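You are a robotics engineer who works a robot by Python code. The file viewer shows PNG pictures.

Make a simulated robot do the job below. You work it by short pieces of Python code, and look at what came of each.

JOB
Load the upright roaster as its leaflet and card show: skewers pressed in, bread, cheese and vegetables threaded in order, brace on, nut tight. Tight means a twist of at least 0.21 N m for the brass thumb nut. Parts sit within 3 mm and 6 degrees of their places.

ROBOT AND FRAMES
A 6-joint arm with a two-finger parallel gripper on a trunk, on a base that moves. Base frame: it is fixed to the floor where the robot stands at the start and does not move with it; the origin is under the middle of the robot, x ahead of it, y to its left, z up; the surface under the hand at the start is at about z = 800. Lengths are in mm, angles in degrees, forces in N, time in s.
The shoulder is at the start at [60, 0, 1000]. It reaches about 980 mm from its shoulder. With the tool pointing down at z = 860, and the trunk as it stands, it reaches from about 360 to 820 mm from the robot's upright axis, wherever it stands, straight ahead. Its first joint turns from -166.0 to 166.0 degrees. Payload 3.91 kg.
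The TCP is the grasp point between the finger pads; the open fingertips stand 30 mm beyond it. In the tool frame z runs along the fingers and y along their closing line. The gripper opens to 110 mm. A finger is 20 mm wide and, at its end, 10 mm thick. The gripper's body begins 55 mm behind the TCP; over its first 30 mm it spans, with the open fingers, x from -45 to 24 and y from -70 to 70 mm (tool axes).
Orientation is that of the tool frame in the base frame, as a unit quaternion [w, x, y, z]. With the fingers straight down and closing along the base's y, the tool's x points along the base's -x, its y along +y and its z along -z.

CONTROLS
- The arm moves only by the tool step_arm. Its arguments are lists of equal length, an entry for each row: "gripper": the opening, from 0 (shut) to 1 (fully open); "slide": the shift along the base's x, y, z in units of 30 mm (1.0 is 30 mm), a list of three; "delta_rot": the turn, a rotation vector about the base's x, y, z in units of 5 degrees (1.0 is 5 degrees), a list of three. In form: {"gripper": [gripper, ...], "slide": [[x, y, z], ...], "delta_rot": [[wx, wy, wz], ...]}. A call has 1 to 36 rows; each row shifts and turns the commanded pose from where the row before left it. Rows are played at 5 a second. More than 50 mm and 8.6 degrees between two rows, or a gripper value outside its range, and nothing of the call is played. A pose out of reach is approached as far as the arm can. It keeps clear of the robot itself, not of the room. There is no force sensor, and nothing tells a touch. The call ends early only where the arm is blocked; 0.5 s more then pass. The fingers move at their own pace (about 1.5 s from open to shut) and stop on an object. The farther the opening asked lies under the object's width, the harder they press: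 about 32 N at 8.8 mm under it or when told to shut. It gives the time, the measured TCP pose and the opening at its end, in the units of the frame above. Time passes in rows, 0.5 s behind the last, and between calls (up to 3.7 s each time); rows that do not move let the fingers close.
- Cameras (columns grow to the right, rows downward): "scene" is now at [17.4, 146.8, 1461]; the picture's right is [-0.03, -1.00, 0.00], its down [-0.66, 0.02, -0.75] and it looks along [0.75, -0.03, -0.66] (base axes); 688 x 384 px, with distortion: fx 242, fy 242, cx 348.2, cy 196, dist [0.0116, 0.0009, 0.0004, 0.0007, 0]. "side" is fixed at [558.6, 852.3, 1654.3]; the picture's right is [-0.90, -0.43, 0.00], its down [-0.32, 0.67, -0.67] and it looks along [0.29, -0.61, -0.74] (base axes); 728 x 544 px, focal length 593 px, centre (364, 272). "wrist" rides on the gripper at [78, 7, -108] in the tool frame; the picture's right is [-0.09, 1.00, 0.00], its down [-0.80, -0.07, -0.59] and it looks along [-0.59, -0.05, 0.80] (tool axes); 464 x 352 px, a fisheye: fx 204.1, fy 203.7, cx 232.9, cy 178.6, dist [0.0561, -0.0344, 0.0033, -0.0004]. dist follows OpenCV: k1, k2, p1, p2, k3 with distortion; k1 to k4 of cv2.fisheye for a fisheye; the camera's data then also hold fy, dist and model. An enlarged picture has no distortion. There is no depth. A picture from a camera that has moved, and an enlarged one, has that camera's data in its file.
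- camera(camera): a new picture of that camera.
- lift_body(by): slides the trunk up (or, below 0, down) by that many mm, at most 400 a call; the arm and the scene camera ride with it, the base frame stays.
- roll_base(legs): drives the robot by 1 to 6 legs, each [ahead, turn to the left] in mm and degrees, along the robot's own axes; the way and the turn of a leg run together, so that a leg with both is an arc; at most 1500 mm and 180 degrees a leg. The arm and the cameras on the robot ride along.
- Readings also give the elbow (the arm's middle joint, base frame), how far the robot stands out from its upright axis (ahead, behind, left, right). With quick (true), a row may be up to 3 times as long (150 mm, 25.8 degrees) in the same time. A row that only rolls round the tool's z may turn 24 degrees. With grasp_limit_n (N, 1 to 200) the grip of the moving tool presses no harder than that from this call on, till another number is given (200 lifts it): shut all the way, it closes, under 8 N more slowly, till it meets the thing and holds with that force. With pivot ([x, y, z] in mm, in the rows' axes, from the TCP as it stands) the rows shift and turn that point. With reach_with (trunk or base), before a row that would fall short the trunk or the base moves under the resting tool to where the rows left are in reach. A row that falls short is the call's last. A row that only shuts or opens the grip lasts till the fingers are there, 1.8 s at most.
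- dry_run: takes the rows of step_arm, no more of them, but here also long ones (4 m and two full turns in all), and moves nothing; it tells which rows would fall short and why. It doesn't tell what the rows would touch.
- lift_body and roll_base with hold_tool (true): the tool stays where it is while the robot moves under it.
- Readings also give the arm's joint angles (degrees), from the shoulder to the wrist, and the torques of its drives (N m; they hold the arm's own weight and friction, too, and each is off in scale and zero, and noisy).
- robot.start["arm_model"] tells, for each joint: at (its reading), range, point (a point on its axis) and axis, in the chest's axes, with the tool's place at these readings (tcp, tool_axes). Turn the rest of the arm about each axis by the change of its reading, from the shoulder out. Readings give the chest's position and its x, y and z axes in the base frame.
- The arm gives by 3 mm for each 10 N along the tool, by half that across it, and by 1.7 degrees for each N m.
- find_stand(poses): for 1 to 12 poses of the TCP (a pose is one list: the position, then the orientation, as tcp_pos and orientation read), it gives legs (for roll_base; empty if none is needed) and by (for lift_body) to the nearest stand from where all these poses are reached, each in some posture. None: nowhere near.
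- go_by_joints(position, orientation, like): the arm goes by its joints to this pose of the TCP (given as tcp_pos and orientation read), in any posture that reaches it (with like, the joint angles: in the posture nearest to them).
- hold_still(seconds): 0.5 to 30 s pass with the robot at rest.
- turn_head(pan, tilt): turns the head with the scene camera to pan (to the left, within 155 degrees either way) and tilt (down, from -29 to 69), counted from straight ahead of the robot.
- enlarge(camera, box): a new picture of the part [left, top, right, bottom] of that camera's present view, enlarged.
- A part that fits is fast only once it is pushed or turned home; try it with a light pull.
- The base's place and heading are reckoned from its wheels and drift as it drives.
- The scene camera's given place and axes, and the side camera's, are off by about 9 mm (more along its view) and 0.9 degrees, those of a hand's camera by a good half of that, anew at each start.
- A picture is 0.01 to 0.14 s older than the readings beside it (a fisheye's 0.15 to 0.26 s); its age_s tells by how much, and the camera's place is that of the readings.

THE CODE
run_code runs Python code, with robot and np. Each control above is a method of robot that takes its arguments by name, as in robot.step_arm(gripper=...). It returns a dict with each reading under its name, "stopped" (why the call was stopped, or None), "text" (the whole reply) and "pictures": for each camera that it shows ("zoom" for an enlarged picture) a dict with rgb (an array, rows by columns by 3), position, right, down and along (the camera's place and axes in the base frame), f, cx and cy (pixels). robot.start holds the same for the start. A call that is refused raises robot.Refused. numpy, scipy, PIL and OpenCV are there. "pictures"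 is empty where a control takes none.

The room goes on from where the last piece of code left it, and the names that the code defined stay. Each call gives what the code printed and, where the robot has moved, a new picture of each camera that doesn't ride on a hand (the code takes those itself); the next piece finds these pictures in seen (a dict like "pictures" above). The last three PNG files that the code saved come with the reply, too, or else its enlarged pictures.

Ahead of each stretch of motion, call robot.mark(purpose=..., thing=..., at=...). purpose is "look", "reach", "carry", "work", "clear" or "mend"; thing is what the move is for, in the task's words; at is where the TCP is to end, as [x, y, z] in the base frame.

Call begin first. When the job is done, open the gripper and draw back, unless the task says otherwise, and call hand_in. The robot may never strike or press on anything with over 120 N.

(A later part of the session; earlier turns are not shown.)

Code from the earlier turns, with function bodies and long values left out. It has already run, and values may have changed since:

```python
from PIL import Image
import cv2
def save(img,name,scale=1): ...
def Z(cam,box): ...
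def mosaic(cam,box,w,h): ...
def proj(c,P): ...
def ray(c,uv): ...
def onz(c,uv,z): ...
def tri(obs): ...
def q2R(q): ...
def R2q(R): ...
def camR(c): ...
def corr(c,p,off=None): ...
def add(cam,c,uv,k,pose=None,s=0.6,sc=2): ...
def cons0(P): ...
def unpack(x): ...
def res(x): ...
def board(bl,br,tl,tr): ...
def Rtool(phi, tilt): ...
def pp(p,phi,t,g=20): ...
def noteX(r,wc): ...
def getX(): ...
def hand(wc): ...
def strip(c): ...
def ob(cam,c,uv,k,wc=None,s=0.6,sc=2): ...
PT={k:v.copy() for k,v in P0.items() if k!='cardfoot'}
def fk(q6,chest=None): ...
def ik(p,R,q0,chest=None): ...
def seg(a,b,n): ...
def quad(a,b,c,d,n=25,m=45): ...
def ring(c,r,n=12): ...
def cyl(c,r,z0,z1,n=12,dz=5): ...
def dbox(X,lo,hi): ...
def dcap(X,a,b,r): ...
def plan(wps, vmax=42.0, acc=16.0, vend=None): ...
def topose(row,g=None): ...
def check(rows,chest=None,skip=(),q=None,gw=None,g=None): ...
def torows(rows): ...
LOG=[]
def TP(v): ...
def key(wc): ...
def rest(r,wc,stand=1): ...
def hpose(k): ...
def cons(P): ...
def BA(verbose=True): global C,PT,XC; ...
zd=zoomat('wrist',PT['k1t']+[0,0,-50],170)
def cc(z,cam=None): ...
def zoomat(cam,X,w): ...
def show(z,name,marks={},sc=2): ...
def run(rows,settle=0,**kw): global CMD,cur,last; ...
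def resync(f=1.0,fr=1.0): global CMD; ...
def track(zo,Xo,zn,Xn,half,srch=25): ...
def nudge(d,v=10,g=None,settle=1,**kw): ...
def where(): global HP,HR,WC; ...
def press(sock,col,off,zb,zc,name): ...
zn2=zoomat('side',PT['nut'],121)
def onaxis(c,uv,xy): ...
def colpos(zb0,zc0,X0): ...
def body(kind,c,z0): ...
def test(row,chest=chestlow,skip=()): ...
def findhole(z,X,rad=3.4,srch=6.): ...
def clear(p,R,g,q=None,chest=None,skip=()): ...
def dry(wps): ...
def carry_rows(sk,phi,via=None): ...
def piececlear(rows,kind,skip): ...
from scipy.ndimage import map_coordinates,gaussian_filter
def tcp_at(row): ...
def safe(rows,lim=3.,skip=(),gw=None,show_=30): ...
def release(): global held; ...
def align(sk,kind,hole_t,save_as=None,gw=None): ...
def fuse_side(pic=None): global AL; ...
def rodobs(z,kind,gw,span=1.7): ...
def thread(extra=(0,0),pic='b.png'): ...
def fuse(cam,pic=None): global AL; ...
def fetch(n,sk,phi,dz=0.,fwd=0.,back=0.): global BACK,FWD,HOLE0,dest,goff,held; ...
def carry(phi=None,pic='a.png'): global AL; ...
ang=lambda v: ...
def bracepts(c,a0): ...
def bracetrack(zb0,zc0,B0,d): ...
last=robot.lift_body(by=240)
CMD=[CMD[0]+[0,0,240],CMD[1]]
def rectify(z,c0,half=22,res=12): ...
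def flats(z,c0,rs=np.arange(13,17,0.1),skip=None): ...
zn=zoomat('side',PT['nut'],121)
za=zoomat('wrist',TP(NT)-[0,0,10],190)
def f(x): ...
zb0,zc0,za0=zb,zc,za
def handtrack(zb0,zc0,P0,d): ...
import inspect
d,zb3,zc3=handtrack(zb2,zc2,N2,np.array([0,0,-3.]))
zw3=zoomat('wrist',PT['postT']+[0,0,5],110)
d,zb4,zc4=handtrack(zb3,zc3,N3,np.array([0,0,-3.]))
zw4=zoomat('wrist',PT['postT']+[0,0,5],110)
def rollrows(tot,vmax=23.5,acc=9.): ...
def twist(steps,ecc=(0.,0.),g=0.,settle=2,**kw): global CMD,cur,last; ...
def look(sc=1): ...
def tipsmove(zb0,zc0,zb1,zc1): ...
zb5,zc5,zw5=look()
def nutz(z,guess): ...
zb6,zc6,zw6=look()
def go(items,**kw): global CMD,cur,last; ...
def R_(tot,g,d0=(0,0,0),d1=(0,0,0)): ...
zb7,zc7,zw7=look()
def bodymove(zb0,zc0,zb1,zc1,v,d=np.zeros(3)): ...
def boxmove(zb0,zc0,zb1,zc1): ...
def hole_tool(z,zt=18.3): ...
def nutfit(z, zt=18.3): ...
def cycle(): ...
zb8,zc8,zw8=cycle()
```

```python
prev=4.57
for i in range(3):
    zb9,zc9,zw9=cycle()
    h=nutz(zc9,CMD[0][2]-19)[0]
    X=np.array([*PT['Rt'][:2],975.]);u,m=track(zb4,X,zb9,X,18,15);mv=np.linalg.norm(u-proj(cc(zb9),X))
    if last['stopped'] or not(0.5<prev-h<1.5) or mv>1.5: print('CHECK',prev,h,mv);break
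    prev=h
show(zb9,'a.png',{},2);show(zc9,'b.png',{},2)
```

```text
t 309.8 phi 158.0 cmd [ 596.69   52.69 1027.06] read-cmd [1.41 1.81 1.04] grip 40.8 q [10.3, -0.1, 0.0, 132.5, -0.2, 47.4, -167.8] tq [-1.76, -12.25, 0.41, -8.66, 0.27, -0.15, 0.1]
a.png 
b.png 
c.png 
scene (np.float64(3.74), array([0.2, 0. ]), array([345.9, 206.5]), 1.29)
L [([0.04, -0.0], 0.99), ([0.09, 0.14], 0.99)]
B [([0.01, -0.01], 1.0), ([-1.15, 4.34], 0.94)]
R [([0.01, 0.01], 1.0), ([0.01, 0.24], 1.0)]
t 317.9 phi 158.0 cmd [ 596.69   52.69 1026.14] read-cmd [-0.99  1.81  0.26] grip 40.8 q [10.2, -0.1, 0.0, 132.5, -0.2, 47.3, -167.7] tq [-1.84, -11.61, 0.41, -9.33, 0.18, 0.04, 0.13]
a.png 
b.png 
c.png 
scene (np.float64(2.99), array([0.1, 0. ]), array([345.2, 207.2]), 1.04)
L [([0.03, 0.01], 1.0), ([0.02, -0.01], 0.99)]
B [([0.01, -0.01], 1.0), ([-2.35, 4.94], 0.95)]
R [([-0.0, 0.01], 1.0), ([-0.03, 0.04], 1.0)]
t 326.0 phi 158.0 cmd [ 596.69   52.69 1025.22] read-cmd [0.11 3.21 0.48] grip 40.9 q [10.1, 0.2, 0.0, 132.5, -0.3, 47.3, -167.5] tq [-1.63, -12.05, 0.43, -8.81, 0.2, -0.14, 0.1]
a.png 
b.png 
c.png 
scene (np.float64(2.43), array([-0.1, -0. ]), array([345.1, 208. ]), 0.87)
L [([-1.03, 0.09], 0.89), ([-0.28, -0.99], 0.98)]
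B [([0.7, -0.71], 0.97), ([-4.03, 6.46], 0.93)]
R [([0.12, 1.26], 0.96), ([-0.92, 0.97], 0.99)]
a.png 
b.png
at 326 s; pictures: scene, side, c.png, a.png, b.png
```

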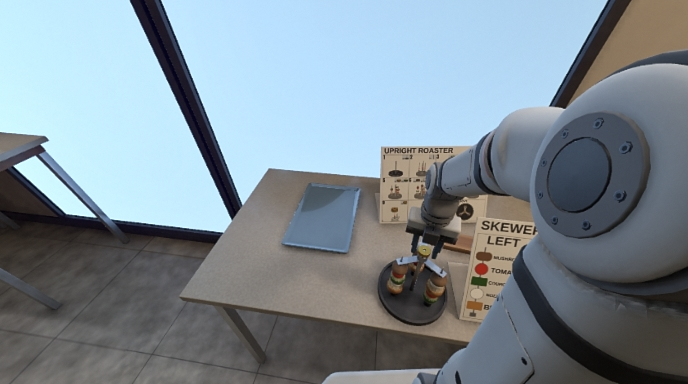

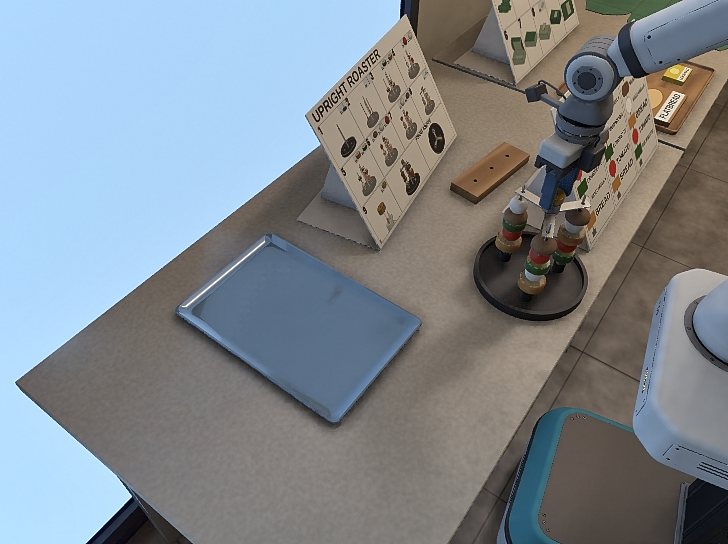

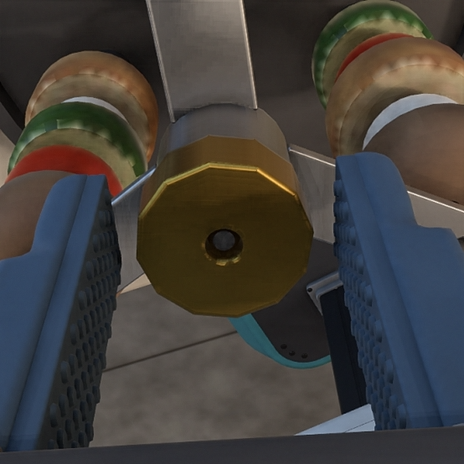

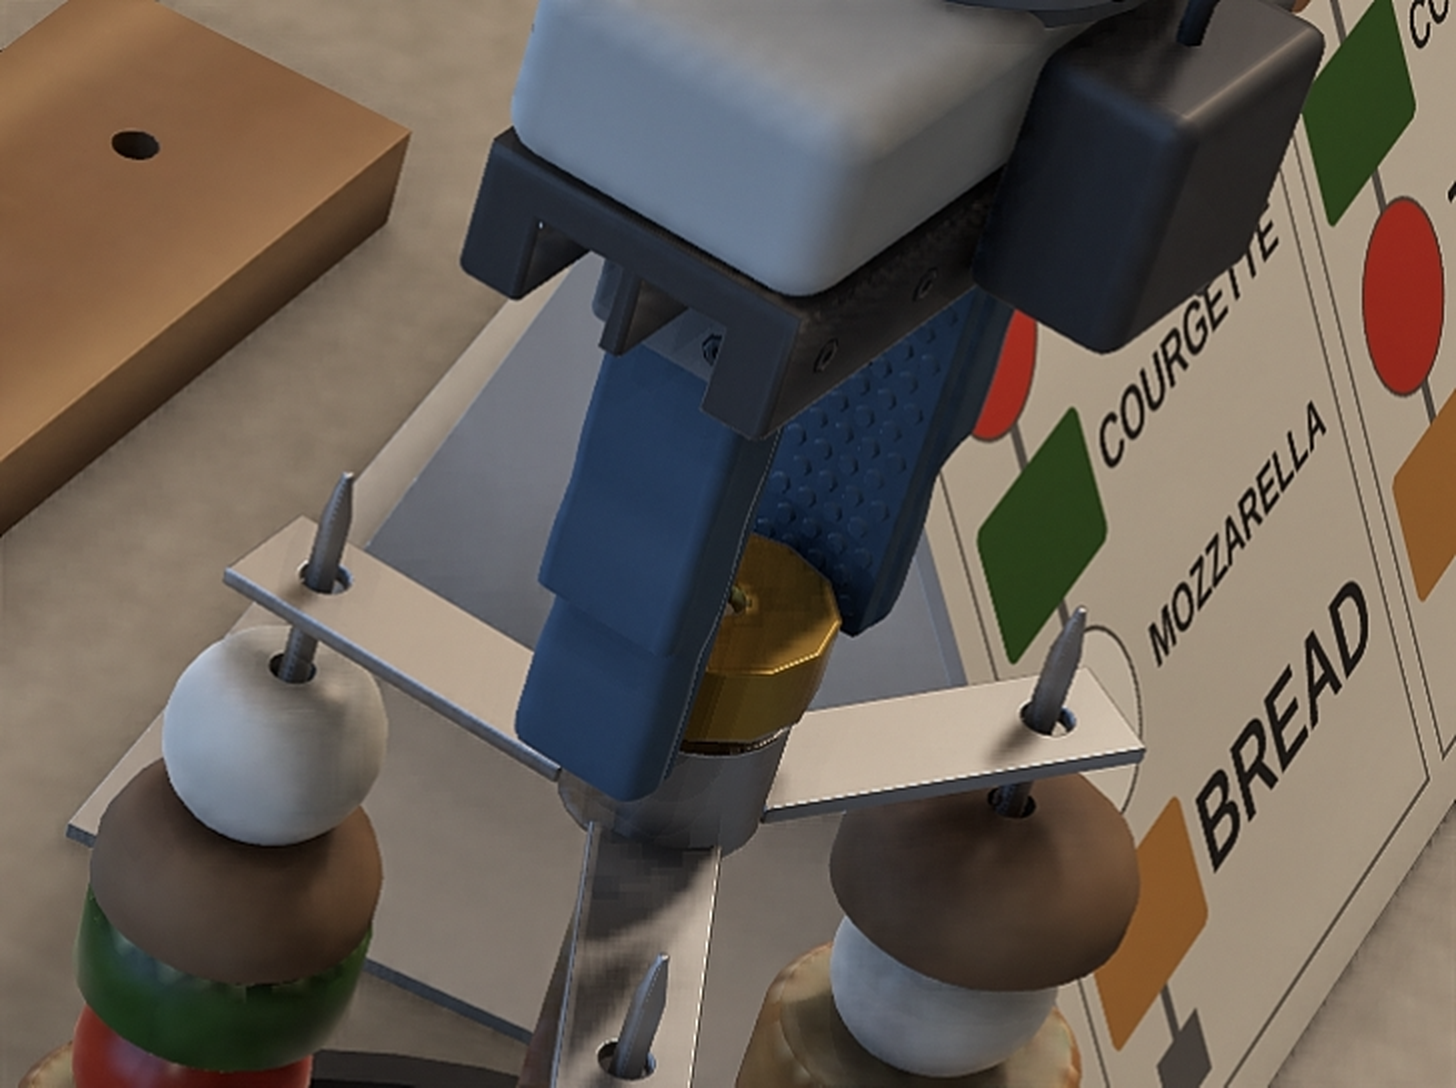

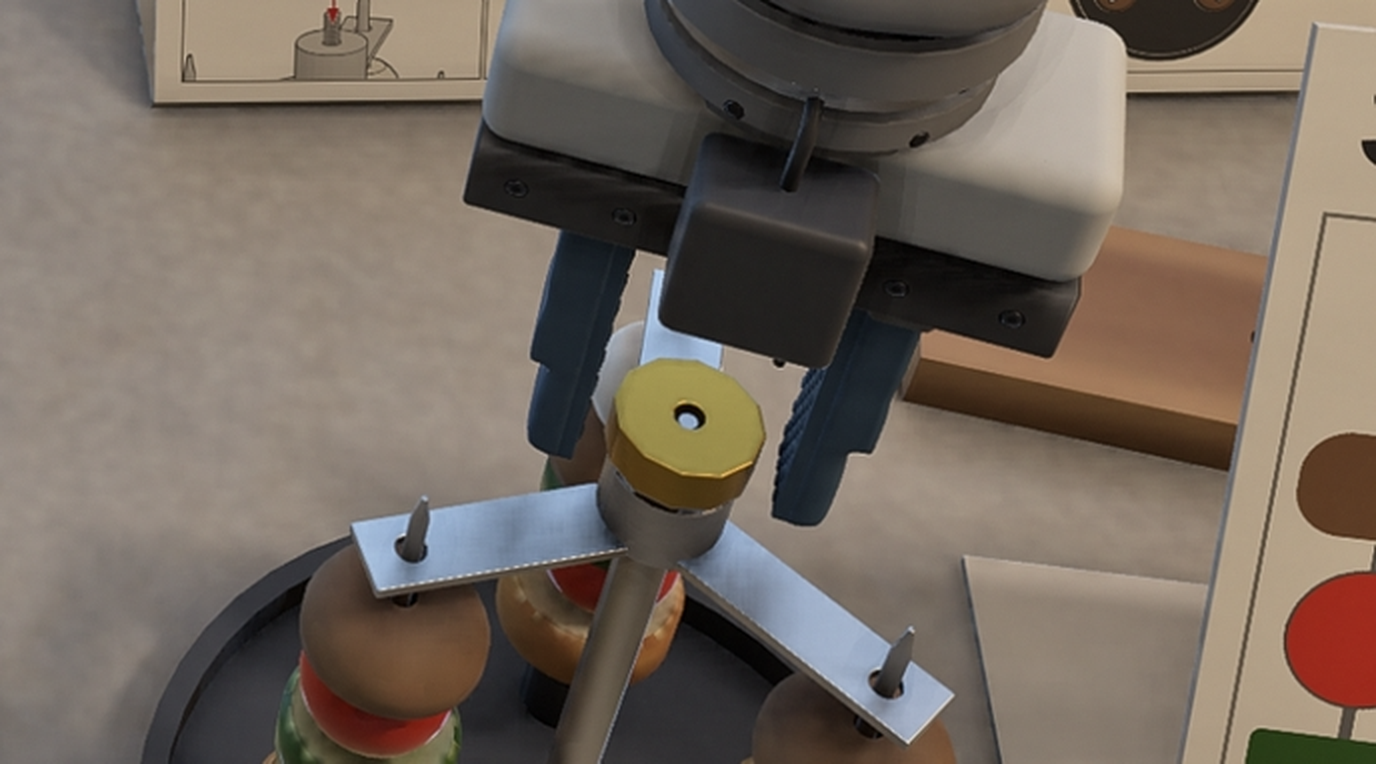

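```python
def crop(z,X,half,sc):
    u=proj(cc(z),X);im=cv2.getRectSubPix(z['rgb'],(2*half,2*half),(float(u[0]-.5),float(u[1]-.5)));return cv2.resize(im,None,fx=sc,fy=sc,interpolation=cv2.INTER_CUBIC)
Xh=np.array([*PT['postT'][:2],992.])
Image.fromarray(np.vstack([np.hstack([crop(z,Xh,75,4) for z in(zb8,zb9)]),np.hstack([crop(z,Xh,50,6) for z in(zc8,zc9)])])).save('a.png')
# skewer tips only, and food
for n in 'LBR':
    for zz in (990.,935.):
        X=np.array([*PT[n+'t'][:2],zz]);u,m=track(zb8,X,zb9,X,8 if zz>980 else 25,6);print(n,zz,np.round(u-proj(cc(zb9),X),2),round(m,2))
print(nutfit(zw9),hole_tool(zw9))
boxmove(zb3,zc3,zb8,zc8)
```

```text
L 990.0 [0.06 0.07] 0.97
L 935.0 [-1.96 -6.  ] 0.95
B 990.0 [0.02 0.05] 1.0
B 935.0 [ 0.15 -0.13] 1.0
R 990.0 [ 0.07 -0.01] 1.0
R 935.0 [0.35 0.79] 0.97
(array([ -0.31,  -0.12, -19.8 ,  15.57]), np.float64(-7.01)) (array([-0.07, -0.09, 18.3 ]), 0.56)
[-8.67  6.35] 0.97
[-2.67  1.24] 0.92
body moved [ 1.37  0.1  -2.45] [0.06 0.06]
at 326 s; pictures: a.png
```

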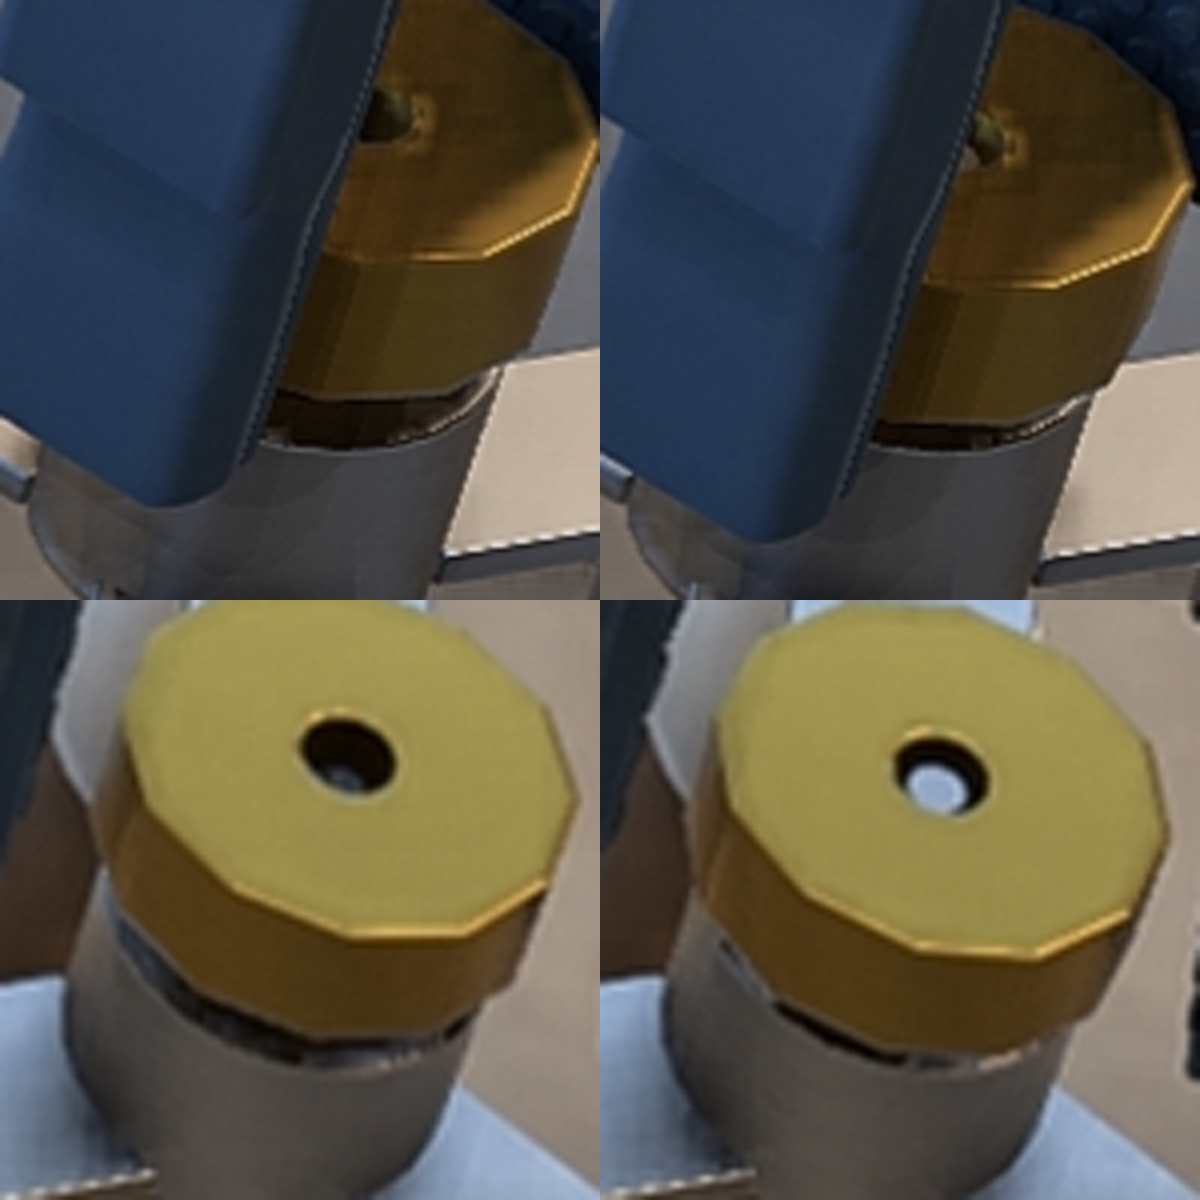

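```python
from scipy.optimize import minimize
def nutfit2(z,h0,axis=None):
    c=cc(z);img=gaussian_filter(z['rgb'].astype(np.float32),(.6,.6,0));ax=PT['postT'] if axis is None else axis
    rt=np.array([c['right'][0],c['right'][1],0]);rt/=np.linalg.norm(rt)
    def sc(v):
        A=np.radians(v[2]+30*np.arange(12))[:,None];s=np.linspace(-3.3,3.3,9)[None];c0=ax+rt*v[1]+[0,0,v[0]]
        def val(rr):
            P=np.stack([c0[0]+rr*np.cos(A)-s*np.sin(A),c0[1]+rr*np.sin(A)+s*np.cos(A),c0[2]+0*A*s],-1);u=proj(c,P)-.5
            return np.stack([map_coordinates(img[...,k_],[u[...,1],u[...,0]],order=1) for k_ in range(3)],-1)
        return -np.sqrt(np.linalg.norm(val(v[3]+.25)-val(v[3]-.25),axis=-1)+1).mean()
    best=min((minimize(sc,[h0+dh,0,a,15.3],method='Nelder-Mead',options=dict(initial_simplex=np.array([h0+dh,0,a,15.3])+np.vstack([np.zeros(4),np.diag([.3,.3,3,.2])]))) for a in(0,10,20) for dh in(-.6,0,.6)),key=lambda r:r.fun)
    b=best.x.copy();b[2]%=30;return np.round(b,2),round(best.fun,2)
for z,h in((zc4,6.4),(zc7,5.5),(zc8,4.6),(zc9,1.8)): print(nutfit2(z,h))
zw=zoomat('wrist',PT['postT']+[0,0,5],110);print(nutfit(zw),nutfit(zw8),zw['age_s'] if 'age_s' in zw else None)
Image.fromarray(np.hstack([rectify(z,PT['postT']+[0,0,h]) for z,h in((zc7,5.5),(zc8,4.6),(zc9,1.8))])).save('a.png')
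```

```text
(array([ 6.32,  0.14,  8.39, 15.37]), np.float64(-7.23))
(array([ 5.49,  0.06,  7.48, 15.4 ]), np.float64(-6.82))
(array([ 4.6 ,  0.05, 29.48, 15.41]), np.float64(-6.83))
(array([ 2.21,  0.15, 24.46, 15.47]), np.float64(-6.83))
(array([ -0.31,  -0.12, -19.8 ,  15.57]), np.float64(-7.27)) (array([ 0.4 , -0.34,  0.5 , 15.49]), np.float64(-7.06)) 0.248
at 326 s; pictures: a.png
```

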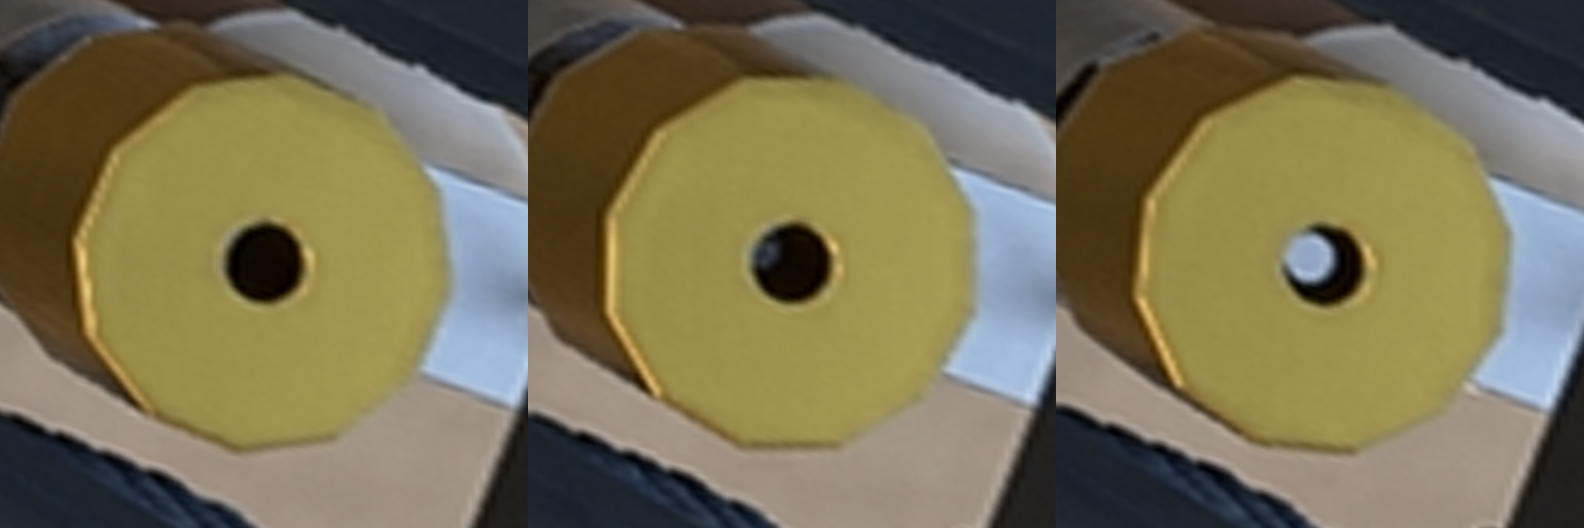

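```python
def unwrap(z,r=15.6,a0=None,span=70,z0=966,z1=1014,res=16):
    c=cc(z);ax=PT['postT'];ac=np.degrees(np.arctan2(*(c['position'][:2]-ax[:2])[::-1])) if a0 is None else a0
    A=np.radians(ac+np.linspace(-span,span,int(2*np.radians(span)*r*res)));Z_=z1-(np.arange((z1-z0)*res)+.5)/res
    AA,ZZ=np.meshgrid(A,Z_);P=np.stack([ax[0]+r*np.cos(AA),ax[1]+r*np.sin(AA),ZZ],-1);u=(proj(c,P)-.5).astype(np.float32)
    im=cv2.remap(z['rgb'],u[...,0],u[...,1],cv2.INTER_CUBIC);im=np.clip((im/255.)**0.7*255,0,255).astype(np.uint8)
    for zz in range(z0,z1+1):
        y=int((z1-zz)*res);cv2.line(im,(0,y),(18 if zz%5==0 else 7,y),(0,255,0),1)
        if zz%5==0: cv2.putText(im,str(zz),(20,y+4),0,0.4,(0,255,0),1)
    return im
Image.fromarray(np.hstack([unwrap(z,span=60) for z in(zb5,zb8,zb9)])).save('a.png')
Image.fromarray(np.hstack([unwrap(z,span=60) for z in(zc7,zc8,zc9)])).save('b.png')
```

```text
at 326 s; pictures: a.png, b.png
```

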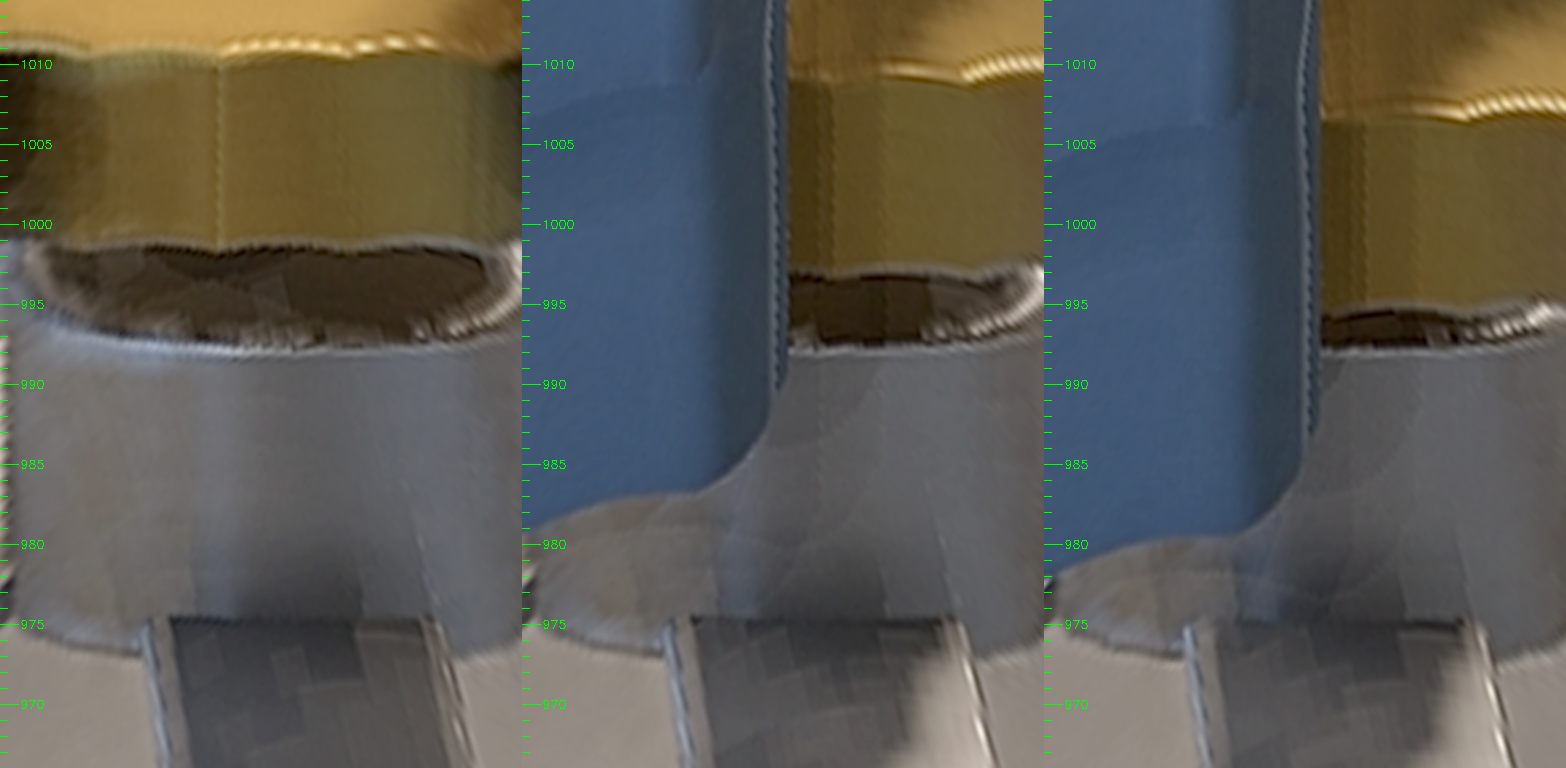

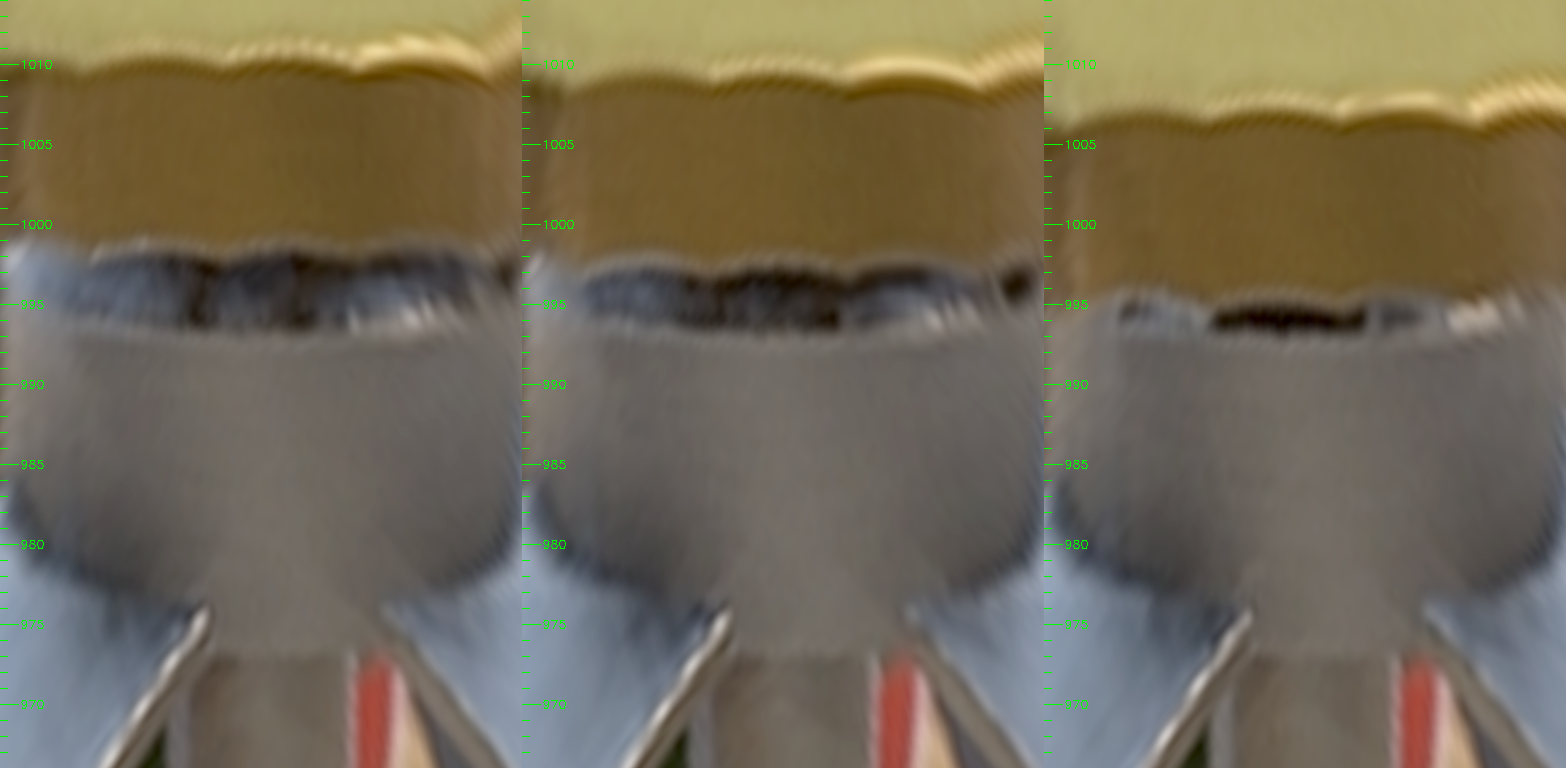

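```python
print('q7 torque so far',[L[4][6] for L in LOG[-14:]])
robot.mark(purpose='work',thing='brass thumb nut',at=[596.7,52.7,1024.7])
go([[0,0,0,-7,41],[0,0,0,-6.5,41],[0,0,0,0,41],[0,0,0,0,0],[0,0,-0.5,-2,0]])
zbA,zcA,zwA=look();print(nutfit2(zcA,2.))
```

```text
q7 torque so far [0.12, 0.04, 0.05, 0.11, 0.08, 0.09, 0.07, 0.1, 0.07, 0.07, 0.04, 0.1, 0.13, 0.1]
t 327.9 phi 142.5 cmd [ 596.69   52.69 1024.72] read-cmd [-0.09  1.31  0.18] grip 31.2 q [10.2, 0.2, 0.0, 132.4, -0.2, 47.4, -152.6] tq [-1.19, -11.63, 0.24, -9.05, 0.47, 0.01, 0.26]
a.png 
b.png 
c.png 
(array([ 2.24, -0.08, 23.39, 15.4 ]), np.float64(-7.21))
at 328 s; pictures: scene, side, a.png, b.png, c.png
```

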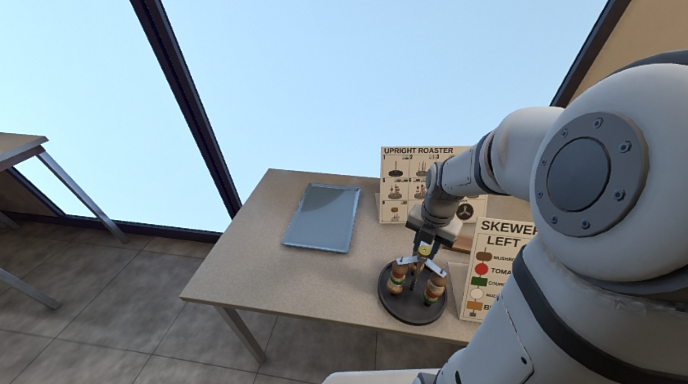

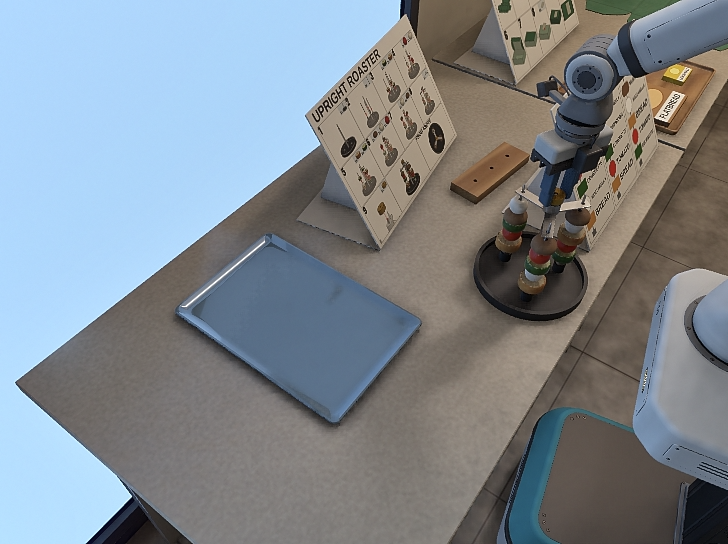

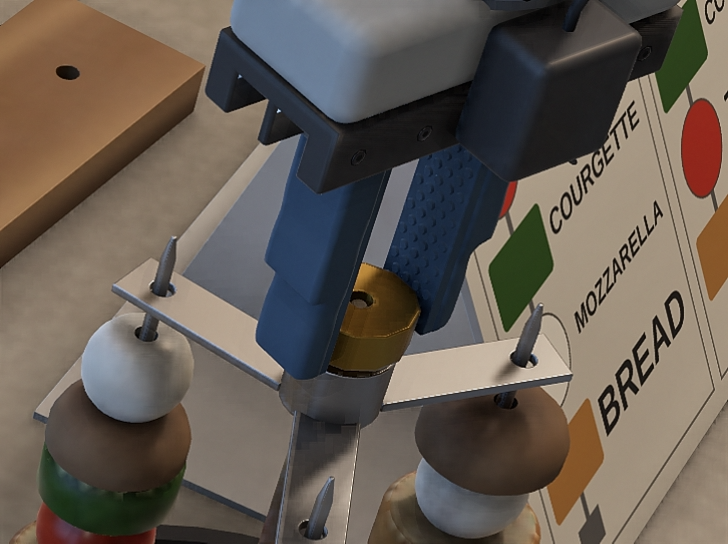

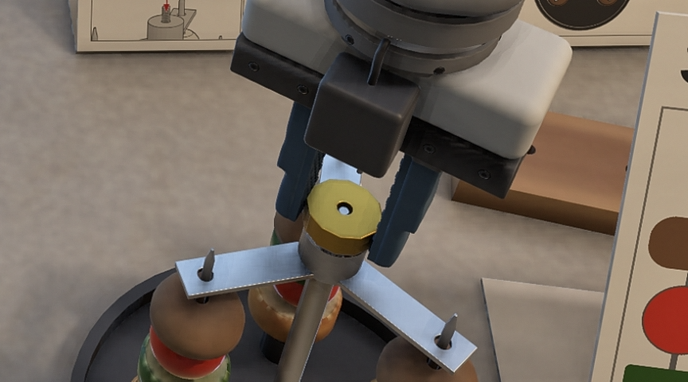

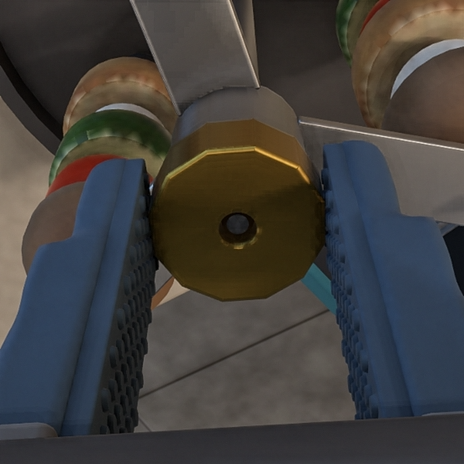

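```python
r=robot.camera(camera='wrist');print([k for k in r.keys()]);print(r.get('joint torques'))
robot.mark(purpose='work',thing='brass thumb nut',at=[596.7,52.7,1024.7])
go([[0,0,0,-2,0],[0,0,0,-2,0],[0,0,0,0,0]])
zbB,zcB,zwB=look();print(nutfit2(zcB,2.),nutfit(zwB))
for n in 'LBR':
    for zz in (990.,975.):
        X=np.array([*PT[n+'t'][:2],zz]);u,m=track(zb8,X,zbB,X,8 if zz>980 else 18,10);print(n,zz,np.round(u-proj(cc(zbB),X),2),round(m,2))
```

```text
['stopped', 'text', 'taken', 'pictures']
None
t 328.6 phi 138.5 cmd [ 596.69   52.69 1024.72] read-cmd [-0.09  1.31  0.18] grip 31.0 q [10.3, 0.2, 0.0, 132.4, -0.2, 47.4, -148.5] tq [-1.42, -11.24, 0.36, -8.97, 0.35, -0.01, 0.25]
a.png 
b.png 
c.png 
(array([ 2.29, -0.05, 23.49, 15.41]), np.float64(-6.62)) (array([ 0.3 , -0.05, -3.21, 15.49]), np.float64(-7.29))
L 990.0 [0.14 0.26] 0.95
L 975.0 [-0.98  0.16] 0.81
B 990.0 [0.02 0.04] 1.0
B 975.0 [ 0.69 -0.74] 0.97
R 990.0 [0.08 0.01] 1.0
R 975.0 [0.12 1.36] 0.95
at 329 s; pictures: scene, side, a.png, b.png, c.png
```

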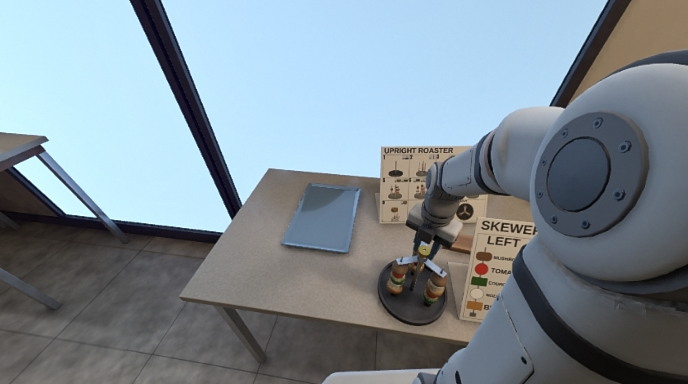

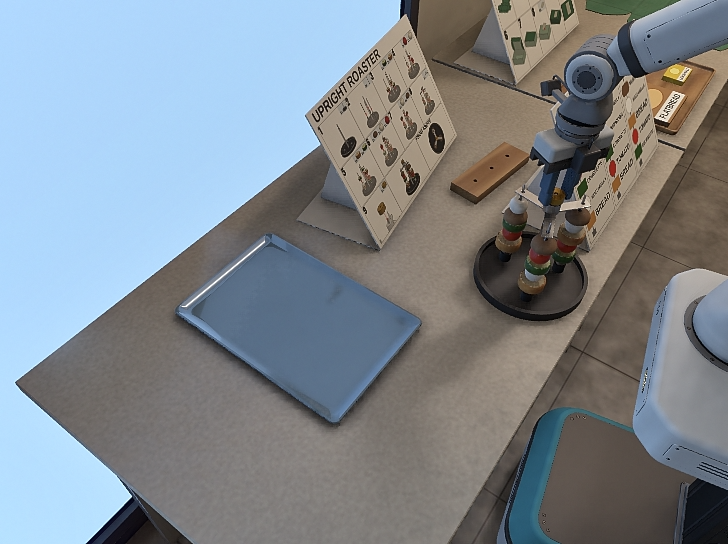

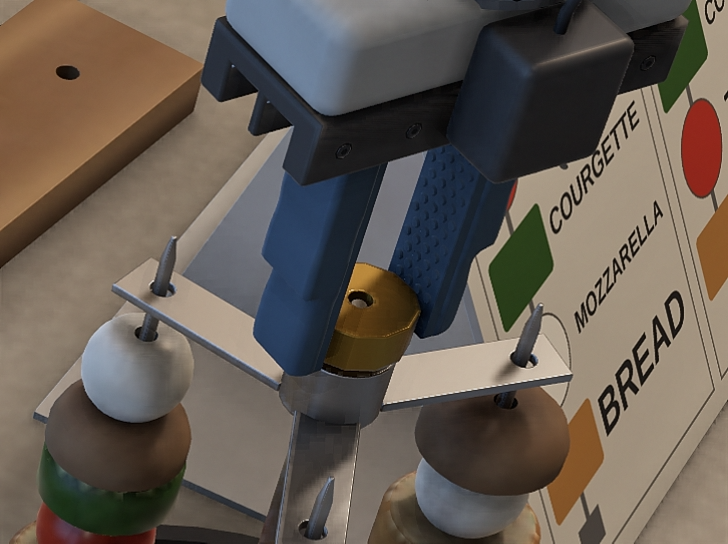

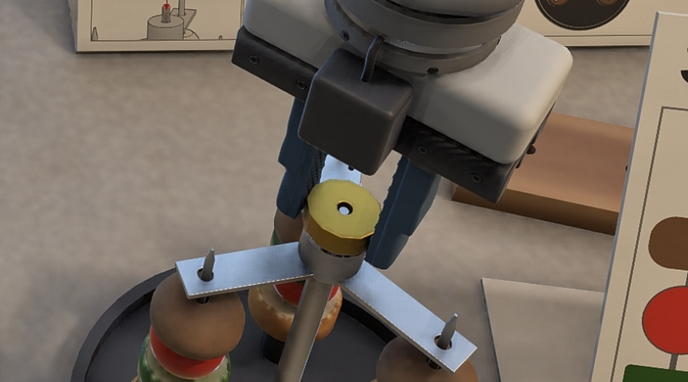

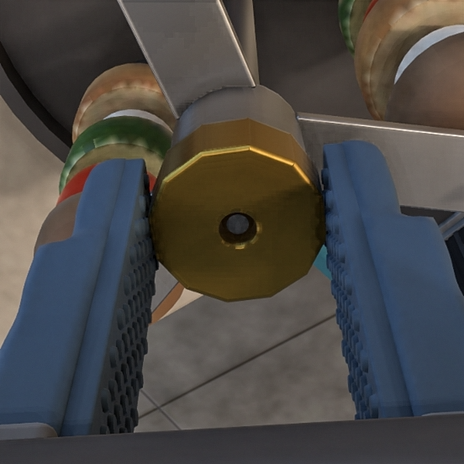

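```python
robot.mark(purpose='work',thing='brass thumb nut',at=[596.7,52.7,1024.7])
go([[0,0,0,-8,0],[0,0,0,-21,0]])
zbC,zcC,zwC=look();print(nutfit2(zcC,2.),nutfit2(zbC,2.),nutfit(zwC))
for n in 'LBR':
    for zz in (990.,975.):
        X=np.array([*PT[n+'t'][:2],zz]);u,m=track(zb8,X,zbC,X,8 if zz>980 else 18,10);print(n,zz,np.round(u-proj(cc(zbC),X),2),round(m,2))
```

```text
t 329.4 phi 109.5 cmd [ 596.69   52.69 1024.72] read-cmd [ 0.61  1.71 -1.12] grip 30.6 q [10.3, 0.3, 0.0, 132.4, -0.1, 47.3, -120.0] tq [-1.59, -11.85, 0.2, -9.3, 0.56, -0.05, 0.45]
a.png 
b.png 
c.png 
(array([ 2.31, -0.21, 25.13, 15.31]), np.float64(-4.37)) (array([ 1.62,  0.25, 25.28, 15.14]), np.float64(-5.81)) (array([-0.1 , -0.22,  3.58, 15.58]), np.float64(-7.84))
L 990.0 [-10.    -2.93] 0.43
L 975.0 [-2.8   0.24] 0.66
B 990.0 [0.14 0.03] 0.99
B 975.0 [ 0.87 -0.9 ] 0.97
R 990.0 [0.13 0.05] 0.99
R 975.0 [0.04 1.59] 0.94
at 329 s; pictures: scene, side, a.png, b.png, c.png
```

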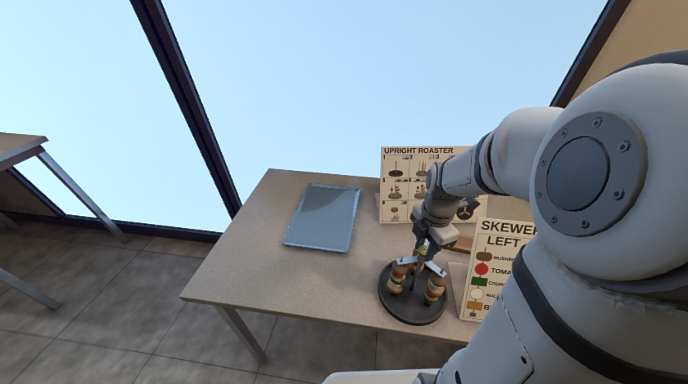

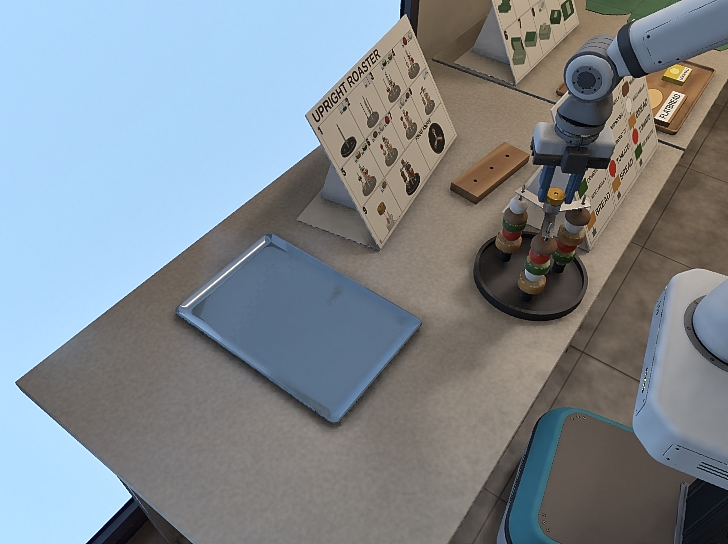

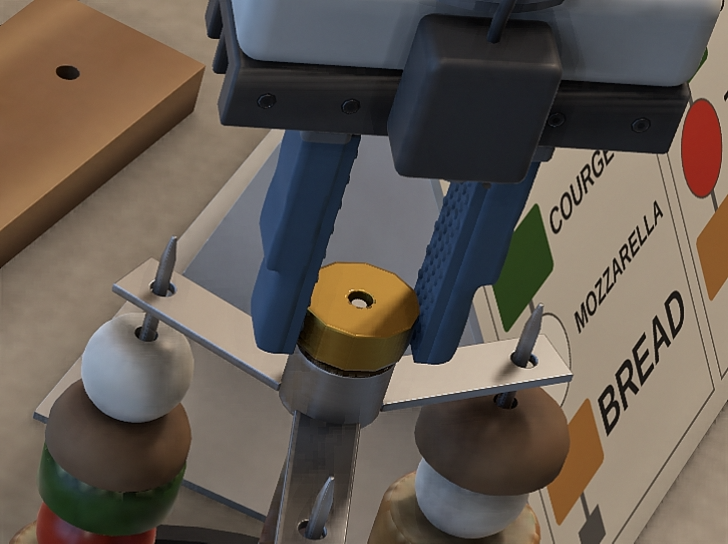

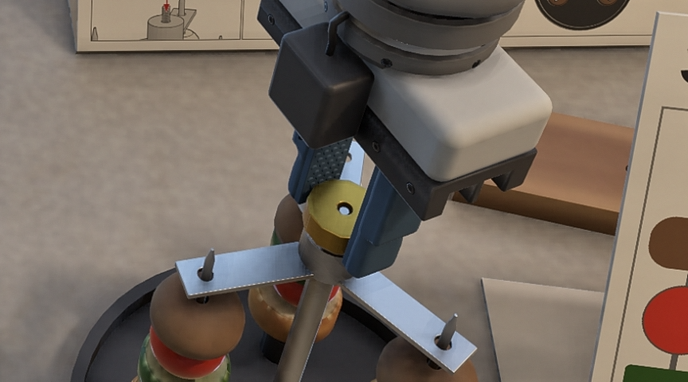

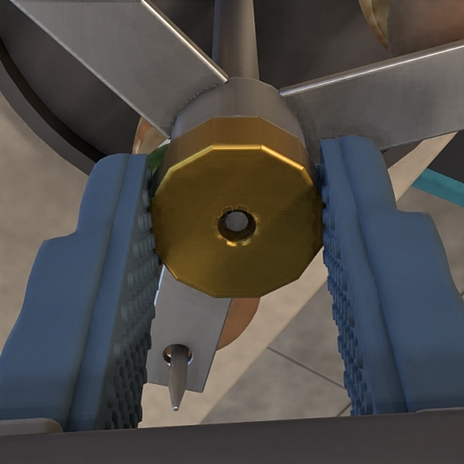

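```python
names=[k for k,v in list(globals().items()) if isinstance(v,dict) and 'rgb' in v]
print([(k,globals()[k].get('cam'),globals()[k]['rgb'].shape[:2]) for k in names])
Image.fromarray(np.hstack([unwrap(z,span=60,z0=980) for z in(zb9,zbB,zbC)])).save('a.png')
Image.fromarray(np.hstack([crop(z,Xh+[0,0,4],75,5) for z in(zb5,zbC)])).save('b.png')
import os;print(sorted(os.listdir('.'),key=os.path.getmtime)[-30:])
```

```text
[('S', None, (544, 728)), ('w', None, (352, 464)), ('c', None, (384, 688)), ('W1', None, (464, 464)), ('za', 'wrist', (464, 464)), ('zb', 'side', (544, 728)), ('zc', 'scene', (382, 688)), ('z', 'scene', (382, 688)), ('zd', 'wrist', (464, 464)), ('zb2', 'side', (544, 728)), ('zb0', 'side', (544, 728)), ('zc0', 'scene', (382, 688)), ('zn', 'side', (544, 728)), ('zn2', 'side', (544, 728)), ('zt', 'side', (544, 728)), ('zt2', 'scene', (382, 688)), ('zb1', 'side', (544, 728)), ('zc1', 'scene', (382, 688)), ('zc2', 'scene', (382, 688)), ('za0', 'wrist', (464, 464)), ('zw', 'wrist', (464, 464)), ('c2', None, (544, 728)), ('zb3', 'side', (544, 728)), ('zc3', 'scene', (382, 688)), ('zw3', 'wrist', (464, 464)), ('zb4', 'side', (544, 728)), ('zc4', 'scene', (382, 688)), ('zw4', 'wrist', (464, 464)), ('zb5', 'side', (544, 728)), ('zc5', 'scene', (382, 688)), ('zw5', 'wrist', (464, 464)), ('zb6', 'side', (544, 728)), ('zc6', 'scene', (382, 688)), ('zw6', 'wrist', (464, 464)), ('zb7', 'side', (544, 728)), ('zc7', 'scene', (382, 688)), ('zw7', 'wrist', (464, 464)), ('zb8', 'side', (544, 728)), ('zc8', 'scene', (382, 688)), ('zw8', 'wrist', (464, 464)), ('zb9', 'side', (544, 728)), ('zc9', 'scene', (382, 688)), ('zw9', 'wrist', (464, 464)), ('zbA', 'side', (544, 728)), ('zcA', 'scene', (382, 688)), ('zwA', 'wrist', (464, 464)), ('zbB', 'side', (544, 728)), ('zcB',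 'scene', (382, 688)), ('zwB', 'wrist', (464, 464)), ('zbC', 'side', (544, 728)), ('zcC', 'scene', (382, 688)), ('zwC', 'wrist', (464, 464))]
['now.json', 'printed.txt', 'leaflet.png', 'w0.png', 'side_base.png', 'side_rack.png', 'side_tray.png', 'sc_base.png', 'sc_tray.png', 'side_brace.png', 'c.png', '.new', '.shown', '.mark', 'pics', '.link', 'a.png', 'b.png']
at 329 s; pictures: a.png, b.png
```

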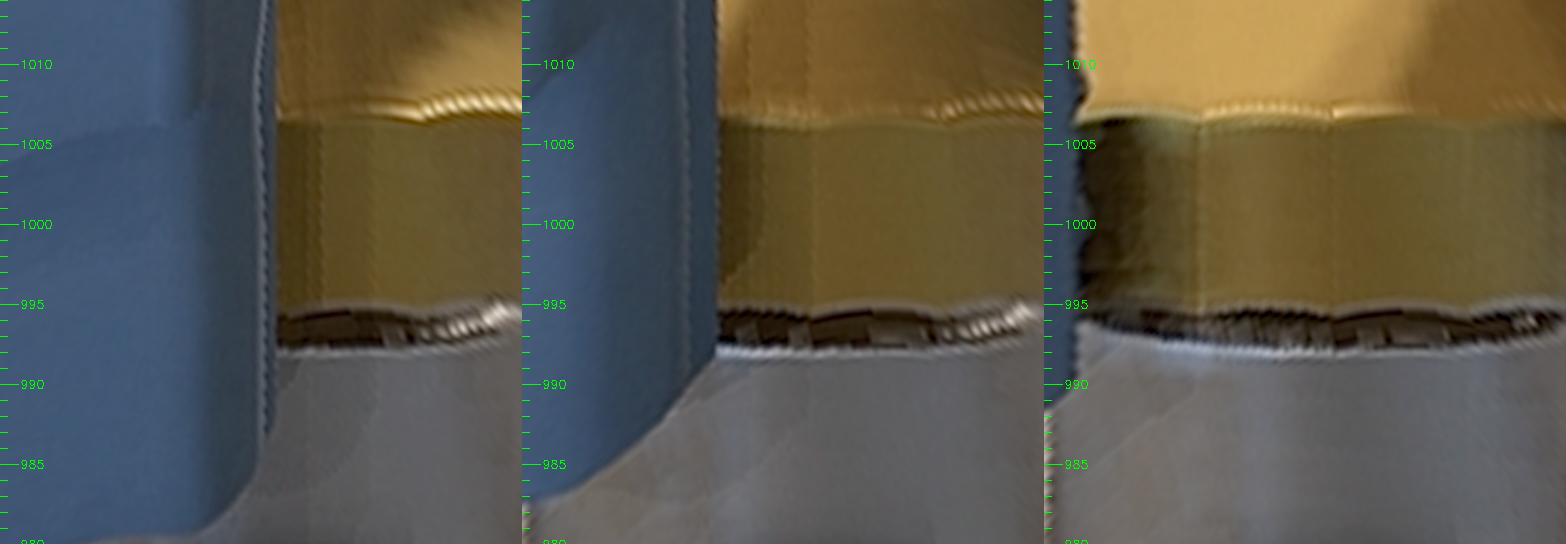

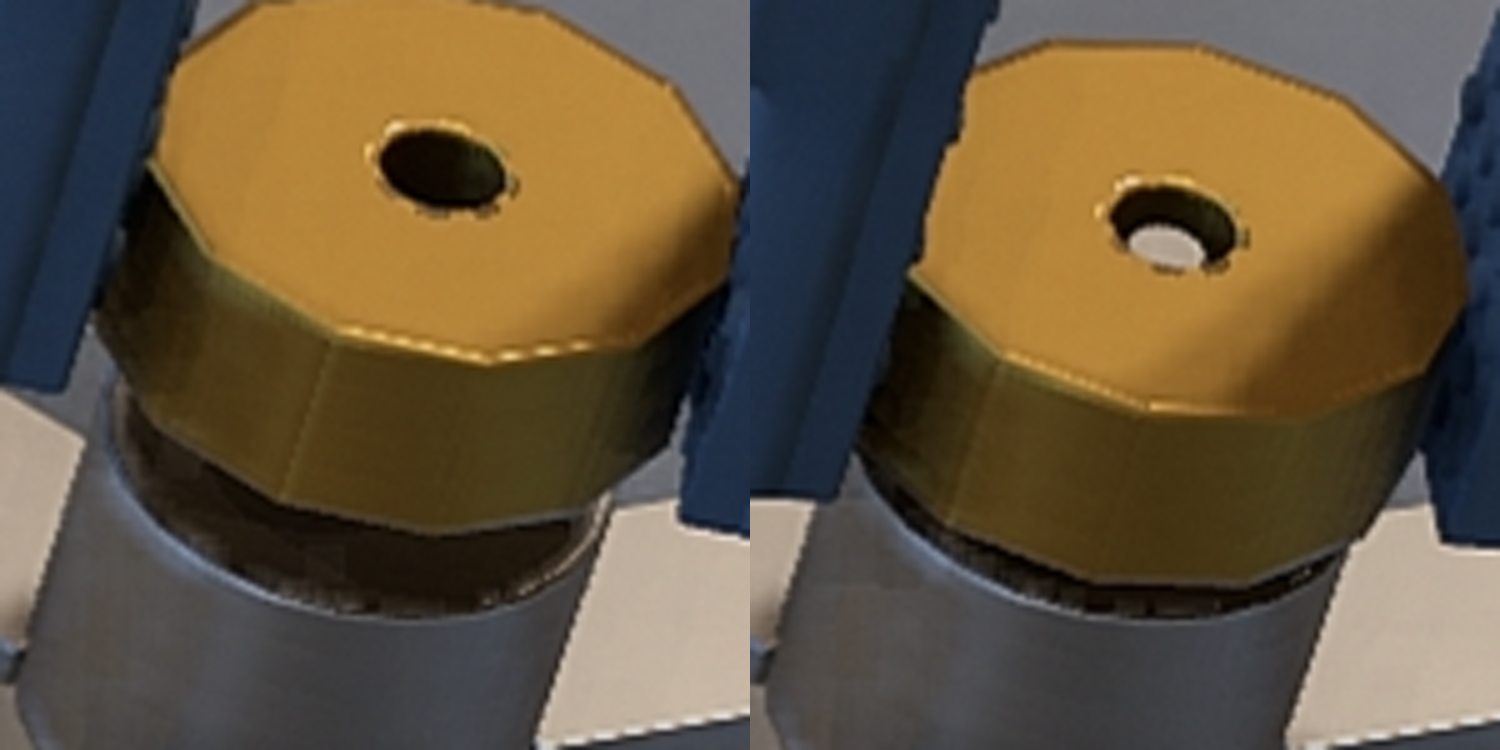

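```python
def fit(im,h=544): return cv2.resize(im,(int(im.shape[1]*h/im.shape[0]),h),interpolation=cv2.INTER_CUBIC)
Image.fromarray(np.hstack([fit(z['rgb']) for z in(zn,zn2)])).save('a.png')
Image.fromarray(np.hstack([fit(z['rgb']) for z in(za0,za,zd)])).save('b.png')
Image.fromarray(np.hstack([fit(z['rgb']) for z in(zb0,zc0)])).save('c.png')
```

```text
at 329 s; pictures: a.png, b.png, c.png
```

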